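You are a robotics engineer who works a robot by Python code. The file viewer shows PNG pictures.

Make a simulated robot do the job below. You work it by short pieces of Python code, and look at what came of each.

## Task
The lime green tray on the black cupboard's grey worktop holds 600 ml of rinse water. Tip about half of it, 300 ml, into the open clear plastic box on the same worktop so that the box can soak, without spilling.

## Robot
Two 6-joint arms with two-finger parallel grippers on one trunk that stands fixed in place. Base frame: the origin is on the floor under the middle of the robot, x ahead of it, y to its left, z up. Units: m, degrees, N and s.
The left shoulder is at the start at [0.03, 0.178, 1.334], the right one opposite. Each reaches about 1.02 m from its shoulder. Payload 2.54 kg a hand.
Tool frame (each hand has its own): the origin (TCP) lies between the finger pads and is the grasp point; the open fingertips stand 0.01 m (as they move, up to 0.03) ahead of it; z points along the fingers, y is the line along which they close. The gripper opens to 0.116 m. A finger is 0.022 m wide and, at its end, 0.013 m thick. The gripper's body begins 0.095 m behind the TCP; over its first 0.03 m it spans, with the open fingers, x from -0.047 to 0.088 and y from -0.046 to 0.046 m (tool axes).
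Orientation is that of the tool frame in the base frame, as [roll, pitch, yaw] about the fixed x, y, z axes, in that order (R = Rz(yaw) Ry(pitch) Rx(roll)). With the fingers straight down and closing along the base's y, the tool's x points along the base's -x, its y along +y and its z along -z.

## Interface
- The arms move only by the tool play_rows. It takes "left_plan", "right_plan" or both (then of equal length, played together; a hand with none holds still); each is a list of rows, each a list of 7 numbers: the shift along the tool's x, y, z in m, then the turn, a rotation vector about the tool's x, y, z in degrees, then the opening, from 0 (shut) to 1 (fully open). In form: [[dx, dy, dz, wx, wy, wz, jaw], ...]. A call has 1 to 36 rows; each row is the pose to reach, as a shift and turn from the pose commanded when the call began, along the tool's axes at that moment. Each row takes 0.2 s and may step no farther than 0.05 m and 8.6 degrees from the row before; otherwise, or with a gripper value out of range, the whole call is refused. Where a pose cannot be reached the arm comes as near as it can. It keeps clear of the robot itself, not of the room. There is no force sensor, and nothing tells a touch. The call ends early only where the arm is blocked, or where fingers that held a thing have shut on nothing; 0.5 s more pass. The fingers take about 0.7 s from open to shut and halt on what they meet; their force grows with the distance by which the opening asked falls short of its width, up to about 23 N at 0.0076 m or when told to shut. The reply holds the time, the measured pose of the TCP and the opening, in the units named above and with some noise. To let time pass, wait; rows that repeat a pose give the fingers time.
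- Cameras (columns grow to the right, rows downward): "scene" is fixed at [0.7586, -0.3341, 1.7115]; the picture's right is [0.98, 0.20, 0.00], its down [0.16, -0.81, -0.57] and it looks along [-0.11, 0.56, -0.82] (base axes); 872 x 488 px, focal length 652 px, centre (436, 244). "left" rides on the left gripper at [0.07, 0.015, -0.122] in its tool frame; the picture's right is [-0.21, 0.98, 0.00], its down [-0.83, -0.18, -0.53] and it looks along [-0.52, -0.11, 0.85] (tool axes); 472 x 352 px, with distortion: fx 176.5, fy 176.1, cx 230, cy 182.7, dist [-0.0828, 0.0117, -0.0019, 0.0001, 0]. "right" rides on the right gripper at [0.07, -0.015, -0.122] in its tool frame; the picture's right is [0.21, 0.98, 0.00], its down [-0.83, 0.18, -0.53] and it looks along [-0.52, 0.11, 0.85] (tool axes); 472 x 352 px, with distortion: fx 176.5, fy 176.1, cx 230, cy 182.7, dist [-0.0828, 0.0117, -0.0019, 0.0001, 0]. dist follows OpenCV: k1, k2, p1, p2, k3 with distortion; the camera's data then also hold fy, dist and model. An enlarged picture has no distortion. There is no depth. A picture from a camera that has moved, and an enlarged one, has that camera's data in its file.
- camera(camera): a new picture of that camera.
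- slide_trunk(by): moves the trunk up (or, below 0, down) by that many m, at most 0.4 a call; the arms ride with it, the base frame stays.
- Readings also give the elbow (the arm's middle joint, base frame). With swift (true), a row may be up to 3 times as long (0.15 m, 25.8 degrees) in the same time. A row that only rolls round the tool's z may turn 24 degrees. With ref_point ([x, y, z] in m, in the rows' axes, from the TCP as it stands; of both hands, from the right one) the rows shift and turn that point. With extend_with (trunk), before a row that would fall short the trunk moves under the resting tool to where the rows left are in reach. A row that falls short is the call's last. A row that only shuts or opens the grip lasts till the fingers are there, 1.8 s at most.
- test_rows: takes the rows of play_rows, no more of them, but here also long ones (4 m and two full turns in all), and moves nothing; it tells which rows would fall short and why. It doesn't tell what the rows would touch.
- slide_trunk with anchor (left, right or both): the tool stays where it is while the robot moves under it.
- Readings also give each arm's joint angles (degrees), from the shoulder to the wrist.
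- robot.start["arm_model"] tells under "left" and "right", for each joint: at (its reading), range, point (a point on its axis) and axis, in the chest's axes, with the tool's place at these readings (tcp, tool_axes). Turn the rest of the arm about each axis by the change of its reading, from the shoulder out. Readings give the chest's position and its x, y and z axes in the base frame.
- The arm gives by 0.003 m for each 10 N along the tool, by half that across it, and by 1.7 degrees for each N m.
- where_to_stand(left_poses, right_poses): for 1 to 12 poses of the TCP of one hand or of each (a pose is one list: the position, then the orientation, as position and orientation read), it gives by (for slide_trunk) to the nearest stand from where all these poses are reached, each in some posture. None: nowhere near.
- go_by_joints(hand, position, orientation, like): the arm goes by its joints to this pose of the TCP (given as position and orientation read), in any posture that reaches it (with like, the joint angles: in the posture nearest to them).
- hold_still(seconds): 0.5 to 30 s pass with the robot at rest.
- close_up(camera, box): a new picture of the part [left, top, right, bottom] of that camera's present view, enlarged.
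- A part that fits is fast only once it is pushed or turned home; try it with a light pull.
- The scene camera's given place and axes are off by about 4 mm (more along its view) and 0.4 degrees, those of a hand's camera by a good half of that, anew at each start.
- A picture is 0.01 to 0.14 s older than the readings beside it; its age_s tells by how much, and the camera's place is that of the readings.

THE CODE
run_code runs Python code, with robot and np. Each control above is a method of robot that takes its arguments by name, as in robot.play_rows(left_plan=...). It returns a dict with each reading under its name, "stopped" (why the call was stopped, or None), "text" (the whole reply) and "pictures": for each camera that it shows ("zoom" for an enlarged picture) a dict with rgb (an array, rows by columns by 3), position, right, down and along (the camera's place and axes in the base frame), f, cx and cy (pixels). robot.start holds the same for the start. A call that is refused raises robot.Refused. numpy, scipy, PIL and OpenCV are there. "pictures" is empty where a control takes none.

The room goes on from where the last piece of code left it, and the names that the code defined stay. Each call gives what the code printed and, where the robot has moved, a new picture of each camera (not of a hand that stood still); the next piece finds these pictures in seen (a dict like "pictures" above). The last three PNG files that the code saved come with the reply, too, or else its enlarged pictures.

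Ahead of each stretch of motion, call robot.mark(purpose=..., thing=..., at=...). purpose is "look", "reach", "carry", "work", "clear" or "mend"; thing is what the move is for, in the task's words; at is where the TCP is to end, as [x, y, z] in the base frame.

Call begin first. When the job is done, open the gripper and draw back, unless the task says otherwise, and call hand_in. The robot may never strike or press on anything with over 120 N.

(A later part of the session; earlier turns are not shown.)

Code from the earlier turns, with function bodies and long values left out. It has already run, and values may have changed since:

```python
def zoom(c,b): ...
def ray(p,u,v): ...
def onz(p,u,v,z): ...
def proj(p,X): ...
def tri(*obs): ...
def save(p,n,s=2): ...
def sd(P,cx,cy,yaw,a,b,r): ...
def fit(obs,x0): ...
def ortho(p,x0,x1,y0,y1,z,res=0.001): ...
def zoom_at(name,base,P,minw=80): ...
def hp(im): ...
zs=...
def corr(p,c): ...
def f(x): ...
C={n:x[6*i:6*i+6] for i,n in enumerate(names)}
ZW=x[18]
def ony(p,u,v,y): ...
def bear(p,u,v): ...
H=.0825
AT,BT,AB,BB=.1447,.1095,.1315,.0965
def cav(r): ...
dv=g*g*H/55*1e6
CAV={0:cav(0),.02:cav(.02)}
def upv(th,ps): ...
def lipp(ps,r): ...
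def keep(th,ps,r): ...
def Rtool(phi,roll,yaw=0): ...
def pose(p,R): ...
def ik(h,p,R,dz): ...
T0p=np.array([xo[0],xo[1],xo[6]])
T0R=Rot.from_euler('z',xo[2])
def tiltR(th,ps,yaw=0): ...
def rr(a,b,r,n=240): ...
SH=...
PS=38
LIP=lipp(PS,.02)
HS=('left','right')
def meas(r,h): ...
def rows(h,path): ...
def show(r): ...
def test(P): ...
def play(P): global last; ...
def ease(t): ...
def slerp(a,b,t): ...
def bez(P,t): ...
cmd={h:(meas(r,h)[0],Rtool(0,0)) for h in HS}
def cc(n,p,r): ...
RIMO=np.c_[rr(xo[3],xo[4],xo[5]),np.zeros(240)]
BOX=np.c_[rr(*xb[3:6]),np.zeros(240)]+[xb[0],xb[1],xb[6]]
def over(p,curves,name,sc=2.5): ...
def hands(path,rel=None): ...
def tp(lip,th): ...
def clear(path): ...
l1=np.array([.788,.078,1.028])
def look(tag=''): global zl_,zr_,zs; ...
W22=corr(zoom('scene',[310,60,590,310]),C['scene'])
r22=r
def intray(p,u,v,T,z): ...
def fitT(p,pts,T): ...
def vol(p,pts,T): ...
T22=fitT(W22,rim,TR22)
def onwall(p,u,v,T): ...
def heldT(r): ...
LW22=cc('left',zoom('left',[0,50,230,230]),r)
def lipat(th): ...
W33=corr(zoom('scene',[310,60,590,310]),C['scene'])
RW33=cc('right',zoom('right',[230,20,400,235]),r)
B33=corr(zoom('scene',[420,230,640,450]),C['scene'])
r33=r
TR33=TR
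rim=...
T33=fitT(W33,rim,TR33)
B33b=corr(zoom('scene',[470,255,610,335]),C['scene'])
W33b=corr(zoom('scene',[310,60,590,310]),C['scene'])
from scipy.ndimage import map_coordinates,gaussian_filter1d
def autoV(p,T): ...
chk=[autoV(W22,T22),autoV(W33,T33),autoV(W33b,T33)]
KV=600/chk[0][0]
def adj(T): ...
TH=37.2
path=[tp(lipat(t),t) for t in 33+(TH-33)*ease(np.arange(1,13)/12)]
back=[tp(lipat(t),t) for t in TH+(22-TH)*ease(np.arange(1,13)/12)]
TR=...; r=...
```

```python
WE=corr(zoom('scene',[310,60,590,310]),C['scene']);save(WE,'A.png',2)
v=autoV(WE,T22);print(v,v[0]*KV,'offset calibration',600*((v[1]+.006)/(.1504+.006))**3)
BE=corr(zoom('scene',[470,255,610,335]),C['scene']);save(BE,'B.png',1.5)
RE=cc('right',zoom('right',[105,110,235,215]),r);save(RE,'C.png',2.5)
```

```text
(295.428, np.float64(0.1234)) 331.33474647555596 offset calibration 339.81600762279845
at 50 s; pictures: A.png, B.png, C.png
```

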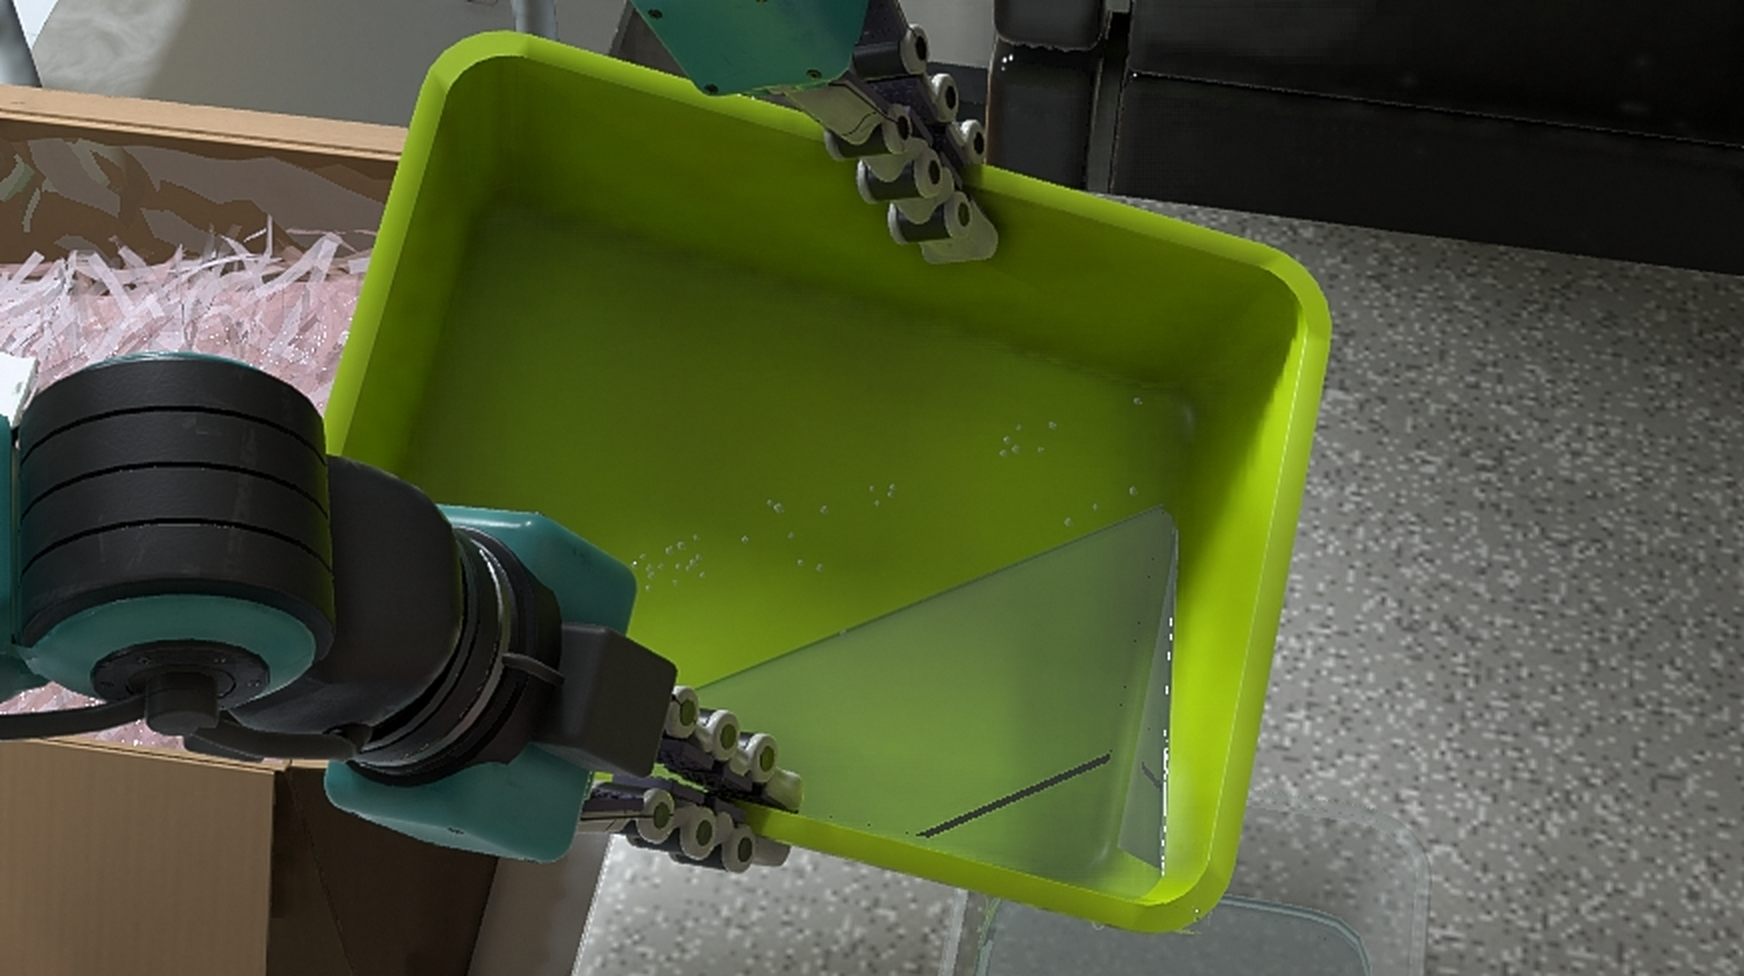

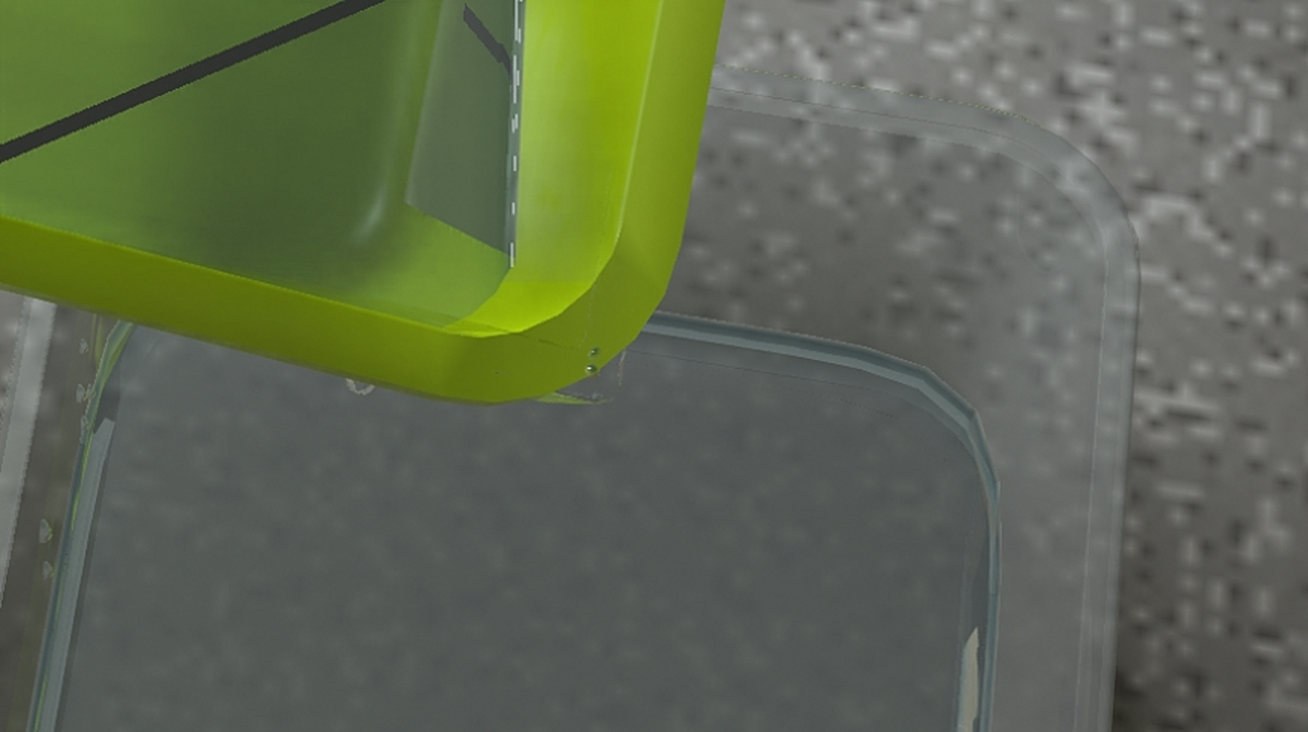

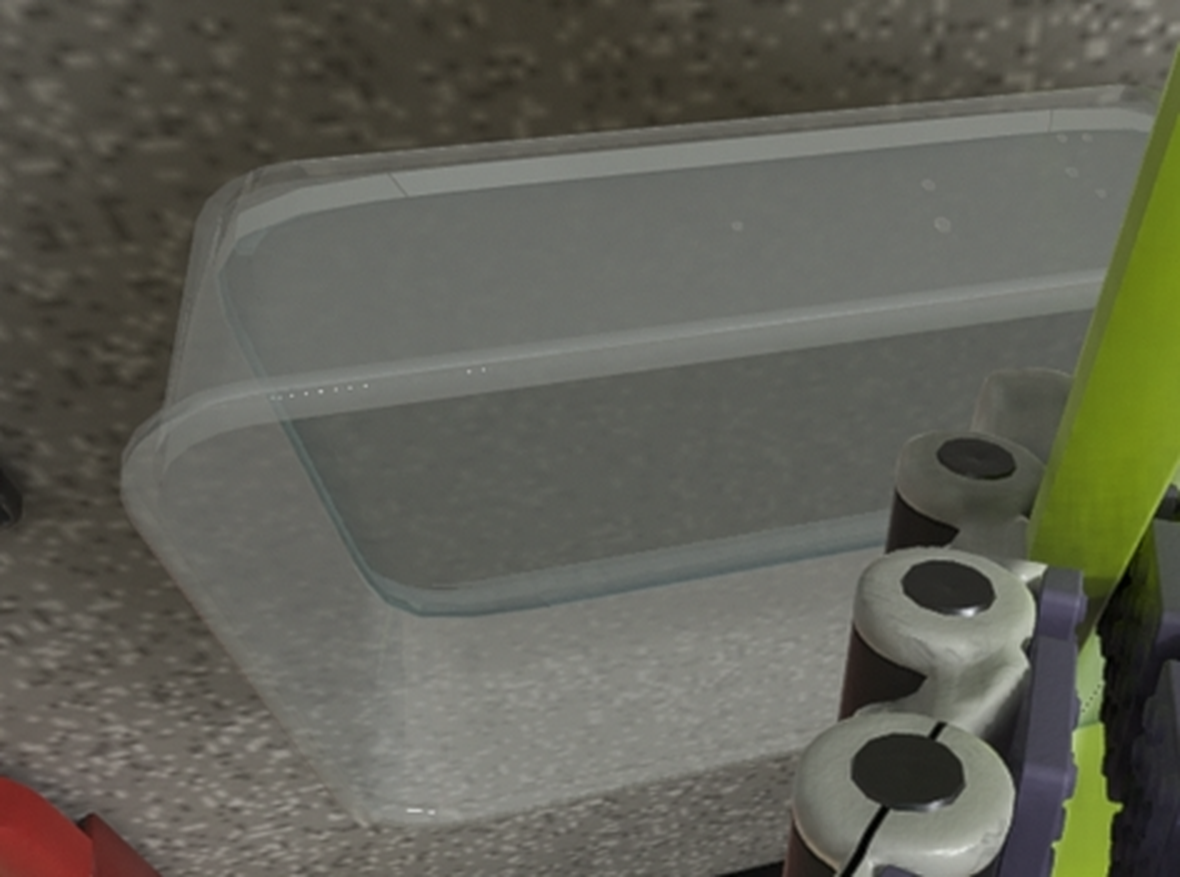

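```python
for nm,(u,v) in(('meniscus top',(760,328)),('meniscus foot',(757,346)),('faint line',(755,376))):
    y=onz(BE,u/1.5,v/1.5,ZW+.002)[1];d_=(y-.162)/(.605+.11);print(nm,y,d_,d_*(.137*.205-.00025)*1e6)
y=onz(B33b,760/1.5,349/1.5,ZW+.002)[1];print('after first tip',y,(y-.162)/.715)
# side view by the right hand camera: near wall band, far wall band
def onx(p,u,v,x0,sl):
    o,d=ray(p,u,v);n=np.array([1,0,-sl]);return o+d*(x0-sl*(ZW+.002)-n@o)/(n@d)
print([onx(RE,u/2.5,v/2.5,.7285,-.11)[2]-ZW for u,v in[(700,120),(700,143),(700,167)]])
print([onx(RE,u/2.5,v/2.5,.8635,.11)[2]-ZW for u,v in[(700,545),(700,565),(700,581)]])
ED=corr(zoom('scene',[440,360,600,450]),C['scene']);save(ED,'A.png',1.5)
RWE=cc('right',zoom('right',[230,20,400,235]),r);save(RWE,'B.png',2.5)
LWE=cc('left',zoom('left',[0,50,230,230]),r);save(LWE,'C.png',2.5)
```

```text
meniscus top 0.17364251872088315 0.01628324296627014 453.2440679661293
meniscus foot 0.17021991242540008 0.011496381014545556 320.0017655398755
faint line 0.16463639463192925 0.003687265219481462 102.6350273842665
after first tip 0.1697571243442308 0.010849124956966136
[np.float64(-0.0026414145233829567), np.float64(0.005729082988765399), np.float64(0.01414891695289211)]
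[np.float64(0.0065793179425180925), np.float64(0.012905473822137914), np.float64(0.017900982320410708)]
at 50 s; pictures: A.png, B.png, C.png
```

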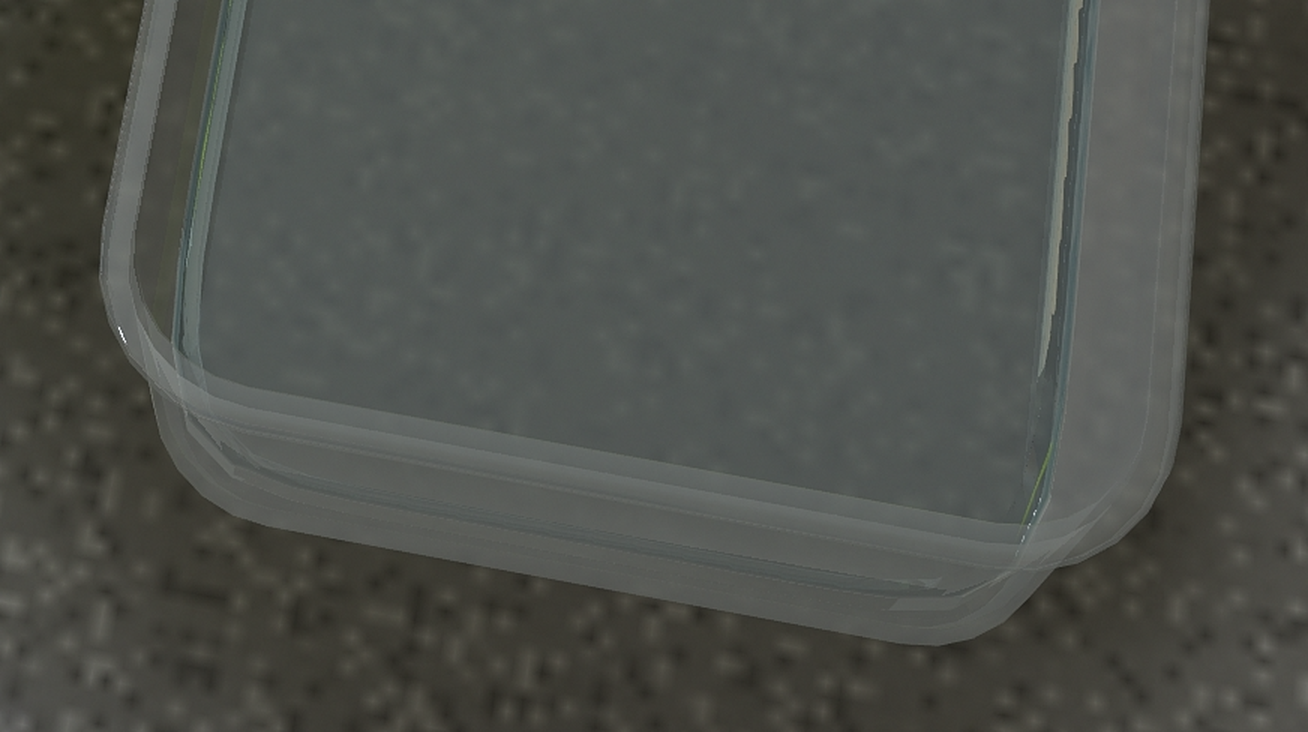

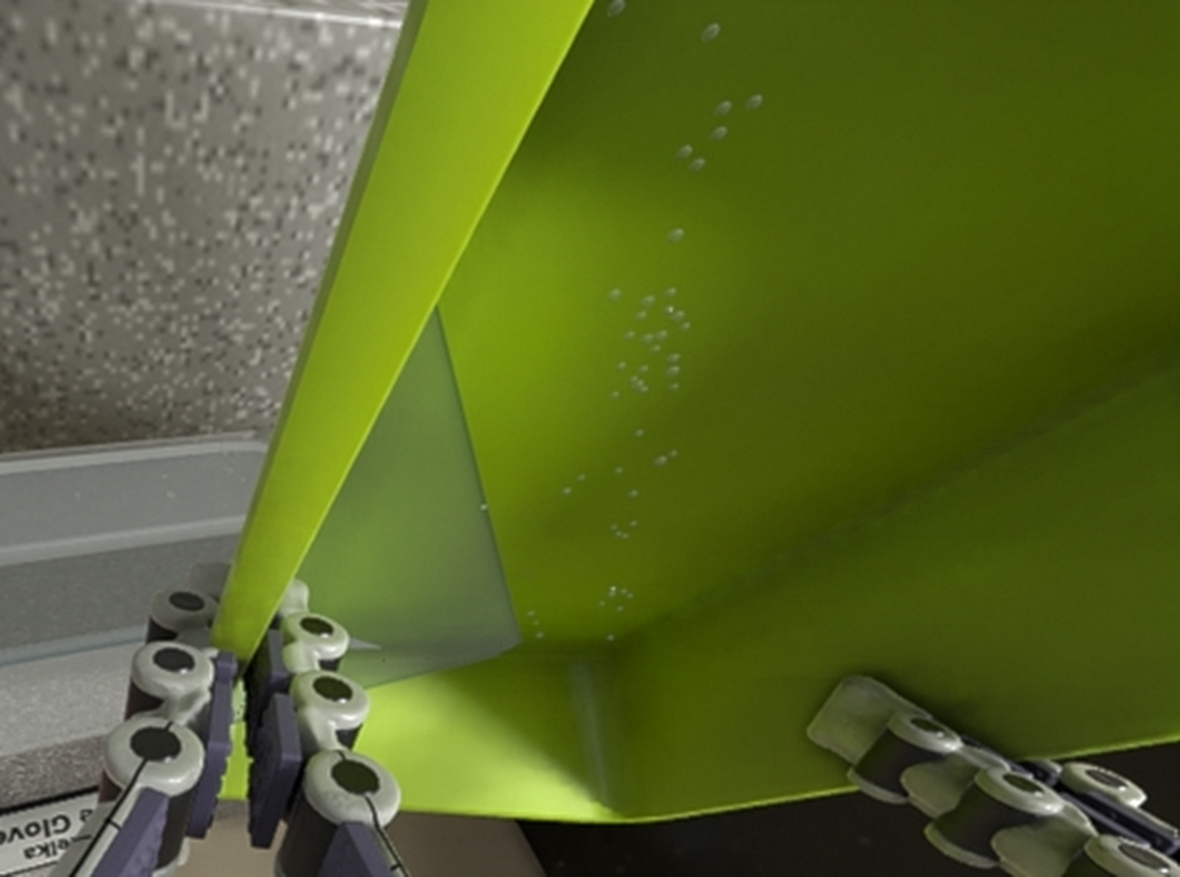

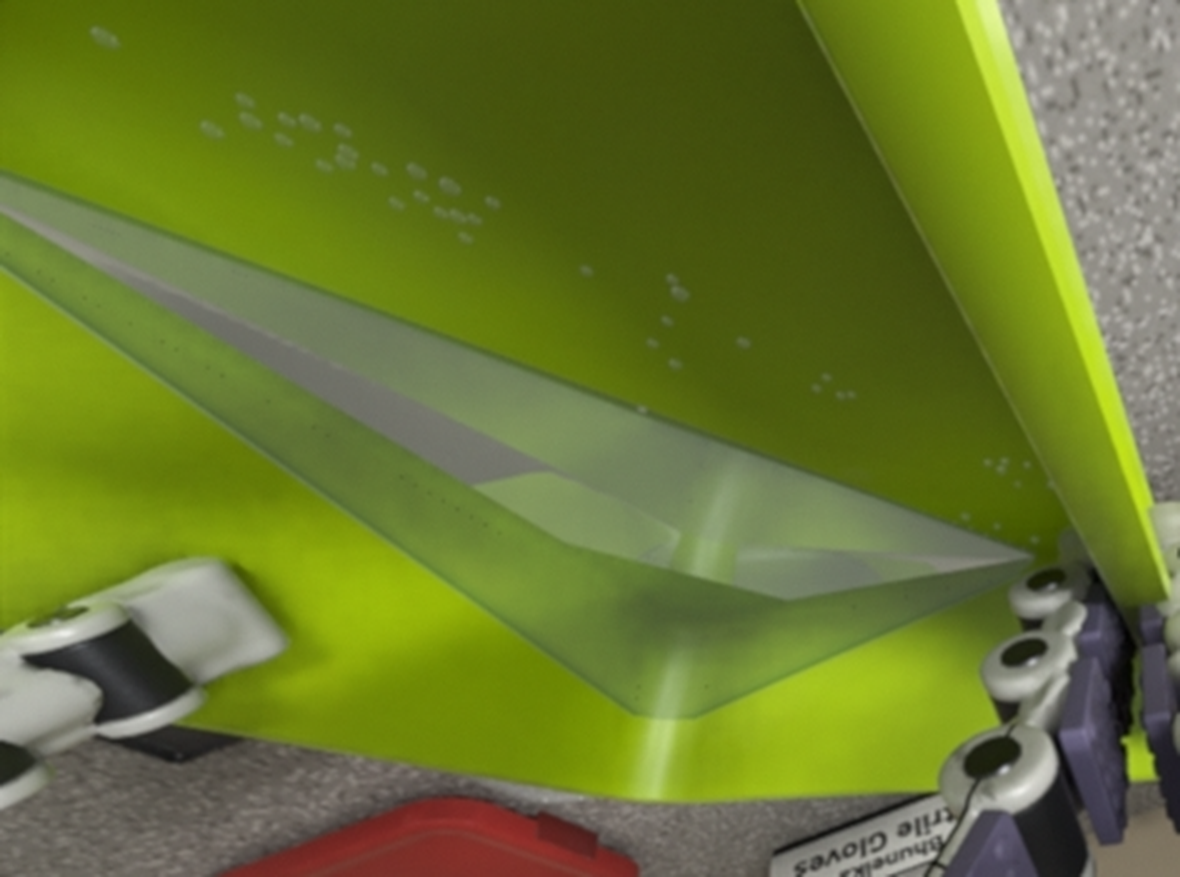

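```python
Th=heldT(r)
for a,b in(((754,101),(104,38)),((675,235),(241,101)),((639,433),(586,270)),((660,461),(680,294)),((633,493),(667,321)),((567,491),(675,364)),((484,507),(642,409))):
    X_,e=tri((RWE,a[0]/2.5,a[1]/2.5),(LWE,b[0]/2.5,b[1]/2.5));print(Th[1].inv().apply(X_-Th[0]),e)
def onwally(p,u,v,T):
    o,d=ray(p,u,v);o=T[1].inv().apply(o-T[0]);d=T[1].inv().apply(d);n=np.array([0,-1,-(BT-BB)/H]);return o+d*(BT-n@o)/(n@d)
for nm,p,T,py,px,pf in(('600',LW22,heldT(r22),[(0,345),(300,541),(600,732)],[(720,742),(950,638)],[(0,77),(400,243),(800,412)]),('now',LWE,Th,[(0,268),(300,479),(600,689)],[(730,702),(950,600)],[(0,170),(400,318),(800,469)])):
    u_=T[1].inv().apply([0,0,1.])
    for k,Q in(('y wall',[onwally(p,u/2.5,v/2.5,T) for u,v in py]),('x wall',[onwall(p,u/2.5,v/2.5,T) for u,v in px]),('floor',[intray(p,u/2.5,v/2.5,T,-H) for u,v in pf])):
        h=np.array(Q)@u_;print(nm,k,LIP@u_-h,round((CAV[0]@u_<h.mean()).sum()*dv))
vol(RWE,[(u/2.5,v/2.5) for u,v in[(440,315),(462,410),(487,510),(520,635)]],Th)
```

```text
[-0.0715 -0.0339 -0.0866] [0.0095, 0.0095]
[-0.054  -0.0289 -0.0879] [0.004, 0.004]
[-0.0118  0.     -0.0831] [0.0004, 0.0004]
[-0.0028  0.0145 -0.0831] [0.0004, 0.0004]
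[ 0.0018  0.0095 -0.0773] [0.0029, 0.0029]
[ 0.0157 -0.0026 -0.0831] [0.0003, 0.0003]
[ 0.0287 -0.0236 -0.0831] [0.0003, 0.0003]
600 y wall [0.0136 0.0134 0.0143] 599
600 x wall [0.013  0.0144] 600
600 floor [0.0183 0.0183 0.0188] 466
now y wall [0.0272 0.0273 0.0279] 269
now x wall [0.0259 0.0273] 285
now floor [0.0269 0.0268 0.0273] 277
tilt 22.04 pts [-0.0362 -0.071  -0.0103 -0.0521  0.0298 -0.0221  0.1192  0.0456] level below lip [0.0273 0.0274 0.0274 0.0271] vol [272, 268]
at 50 s; pictures: none, as the robot has not moved
```

```python
lE=T0p+LIP+[0,.001,-.0012]
ts=np.arange(1,31)/30
path=[tp(bez([l1,l1+[.02,.03,.035],lE+[-.05,-.03,.13],lE+[-.005,0,.11],lE],ease(t)),22*(1-ease(min(1,t/.6)))) for t in ts]
print(clear(path));print(np.array([p for p,R in path])[16:]-T0p)
from scipy.spatial import cKDTree
kd=cKDTree(BOX);dm=min(kd.query(R.apply(SH)+p)[0].min() for p,R in path);print(dm)
P=hands(path);t_=test(P);print(t_)
if 'every row' in t_ and dm>.015:
    robot.mark(purpose='carry',thing='lime green tray',at=list(map(float,P['right'][-1][0])))
    r=play(P);TR=path[-1]
    z=zoom('scene',[420,60,680,280]);over(corr(z,C['scene']),[(T0R.apply(RIMO)+T0p,(255,0,0))],'A.png',1.5)
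```

```text
[0.0177 0.0184 0.0204 0.0227 0.0253 0.028  0.0296 0.0312 0.0324 0.0338
 0.0347 0.036  0.0371 0.0371 0.0509 0.1035 1.     1.     1.     1.
 1.     1.     1.     1.     1.     1.     1.     1.     1.     1.    ]
[[-0.0418 -0.0332  0.1004]
 [-0.0337 -0.0252  0.0945]
 [-0.0265 -0.0185  0.0878]
 [-0.0202 -0.013   0.0797]
 [-0.0149 -0.0085  0.0705]
 [-0.0106 -0.0052  0.0603]
 [-0.0072 -0.0028  0.0497]
 [-0.0046 -0.0011  0.0389]
 [-0.0028 -0.      0.0285]
 [-0.0015  0.0006  0.0189]
 [-0.0007  0.0009  0.0107]
 [-0.0003  0.001   0.0043]
 [-0.0001  0.001   0.0002]
 [ 0.      0.001  -0.0012]]
0.019562140091565285
every row is in reach
t 56.1 stopped None chest [0.0064, 0.0022, 1.1829]
left [0.8136 0.4496 0.9503] err [ 0.0006 -0.0017  0.0005] [-0.89  0.09  0.13] w 0.0034 [24.5, 65.2, 0.0, 123.9, 22.0, 58.7, -28.9]
right [0.7924 0.2303 0.951 ] err [-0.0006  0.0013  0.0032] [ 1.26  0.24 -0.12] w 0.0032 [-32.3, 70.2, 0.0, 118.3, -17.5, 56.2, 39.9]
at 56 s; pictures: scene, right, left, A.png
```

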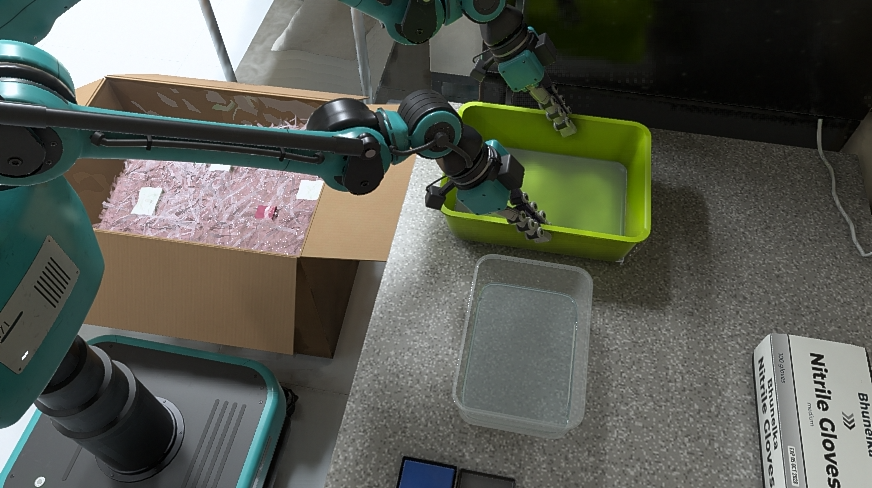

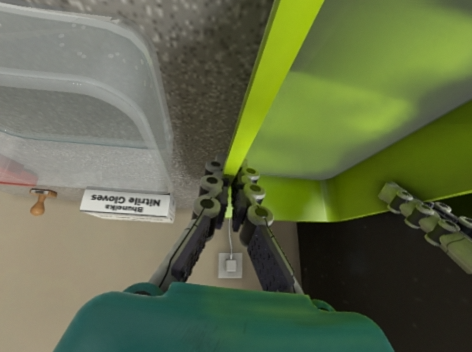

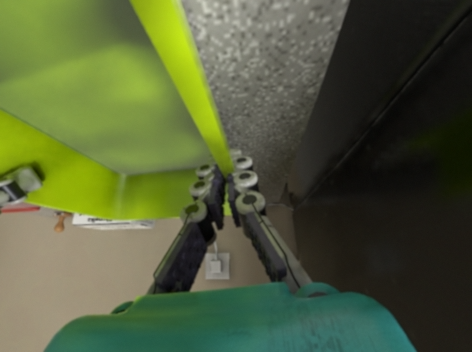

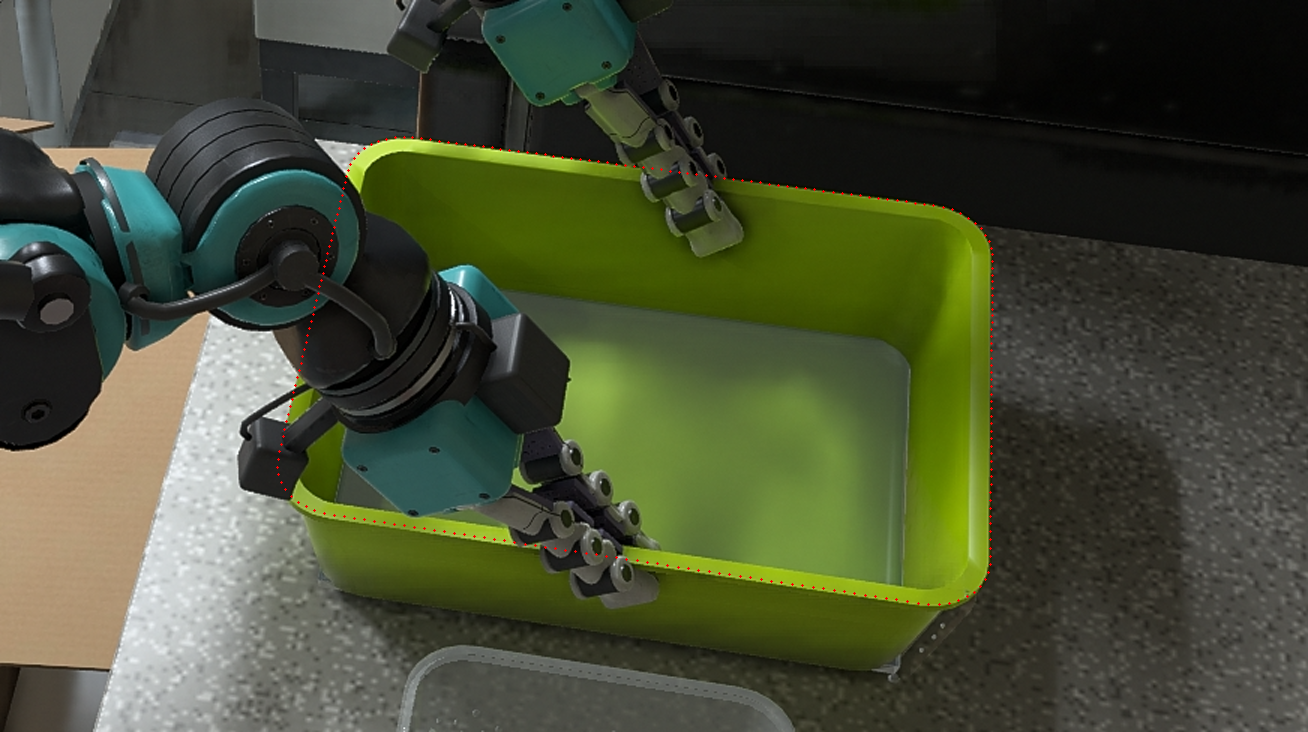

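```python
P={}
END={'right':np.array([.60,.11,1.12]),'left':np.array([.62,.41,1.12])}
for h in HS:
    p0,R_=cmd[h];zt=R_.as_matrix()[:,2]
    P[h]=[(p0,R_,.32)]+[(bez([p0,p0-.11*zt,p0-.17*zt,END[h]],ease(t)),R_,.32+.68*float(np.clip((t-.45)/.5,0,1))) for t in np.arange(1,13)/12]
t_=test(P);print(t_)
if 'every row' in t_:
    robot.mark(purpose='clear',thing='lime green tray',at=list(map(float,END['right'])))
    r=play(P)
    FT=zoom('scene',[420,85,680,280]);FB=zoom('scene',[410,240,670,450]);save(FT,'A.png',1.5);save(FB,'B.png',1.5)
```

```text
every row is in reach
t 59.7 stopped None chest [0.003, 0.0015, 1.1831]
left [0.6183 0.4077 1.121 ] err [-0.0017 -0.0023  0.001 ] [ 0.24 -0.04  0.07] w 0.116 [29.1, 22.7, 0.0, 125.7, 23.6, 60.3, -33.9]
right [0.5985 0.1108 1.1235] err [-0.0015  0.0008  0.0035] [-0.03  0.14  0.03] w 0.1161 [-32.9, 22.1, 0.0, 126.0, -18.6, 56.9, 40.0]
at 60 s; pictures: scene, right, left, A.png, B.png
```

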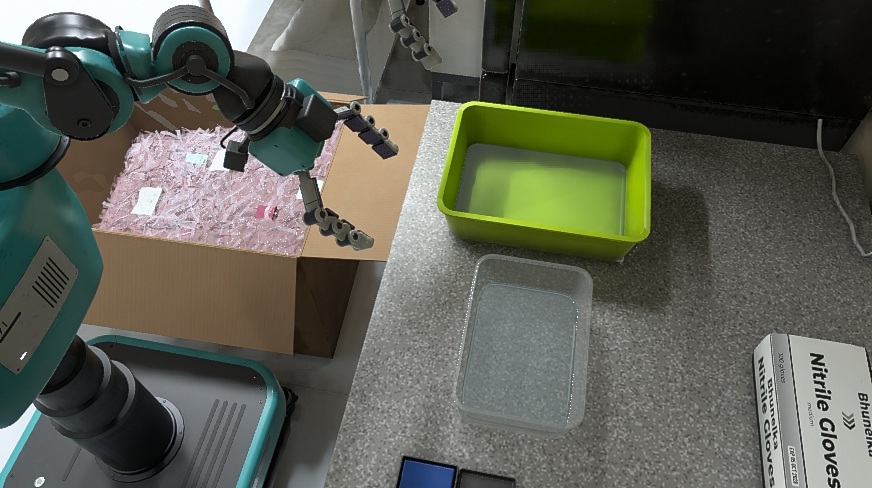

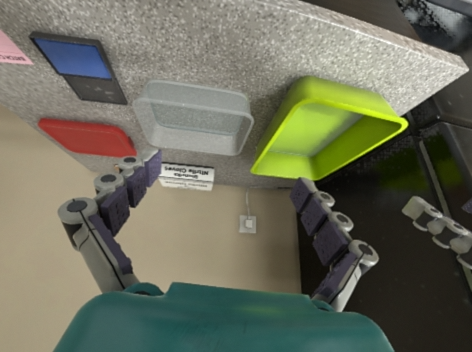

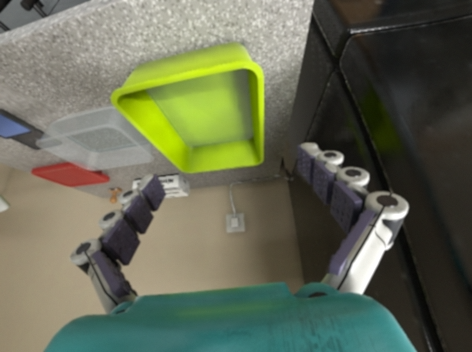

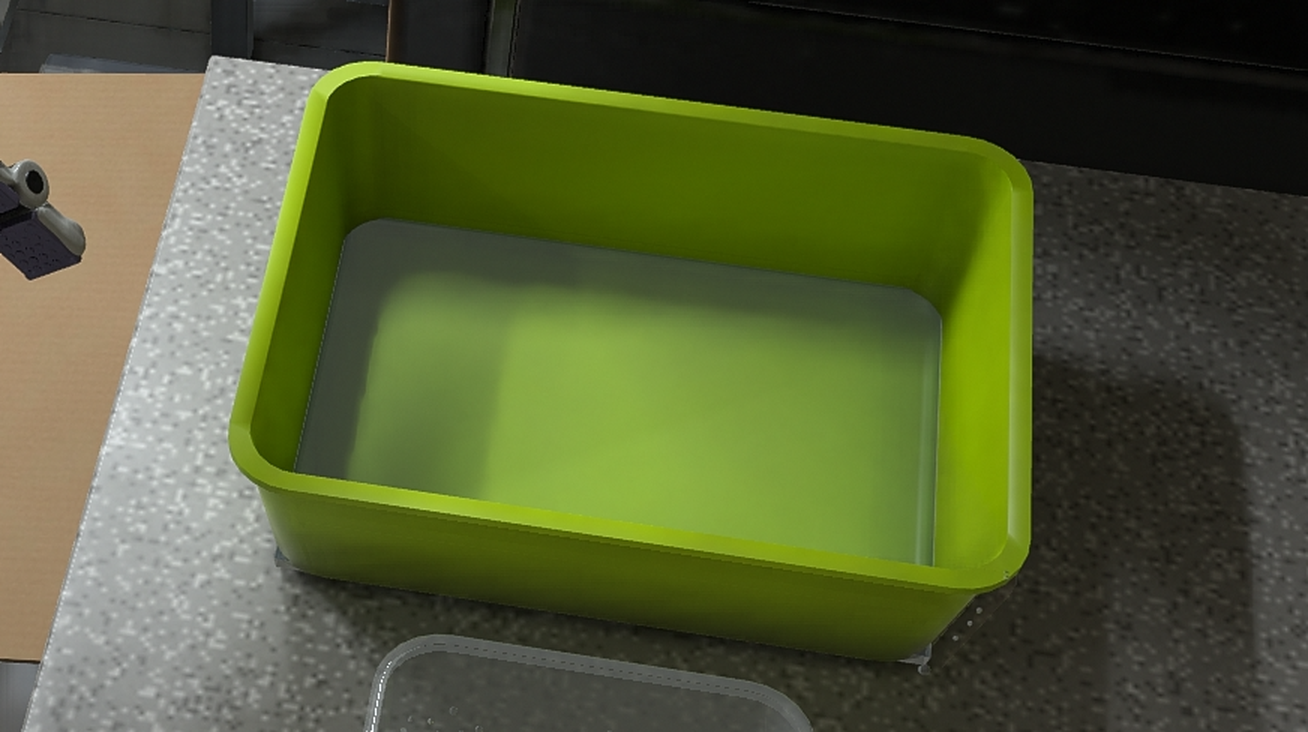

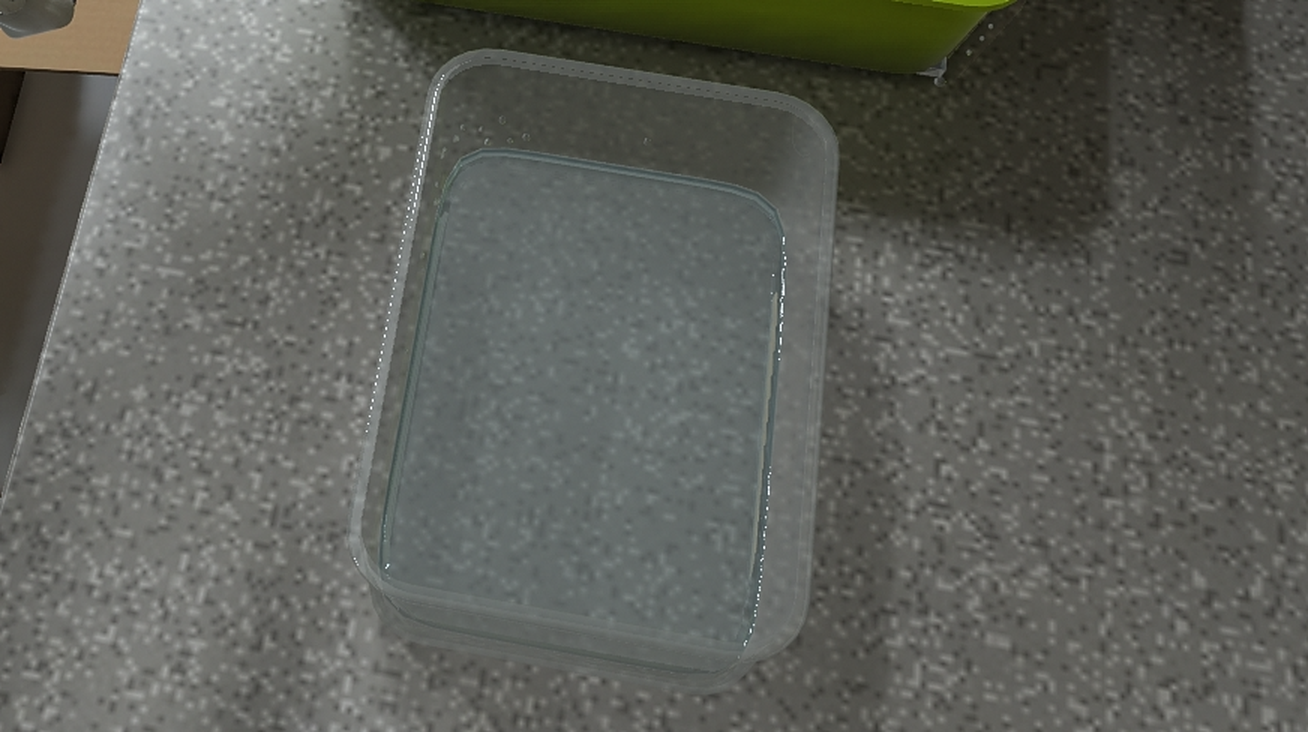

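Request:
hand_in()

```text
Handed in.
```

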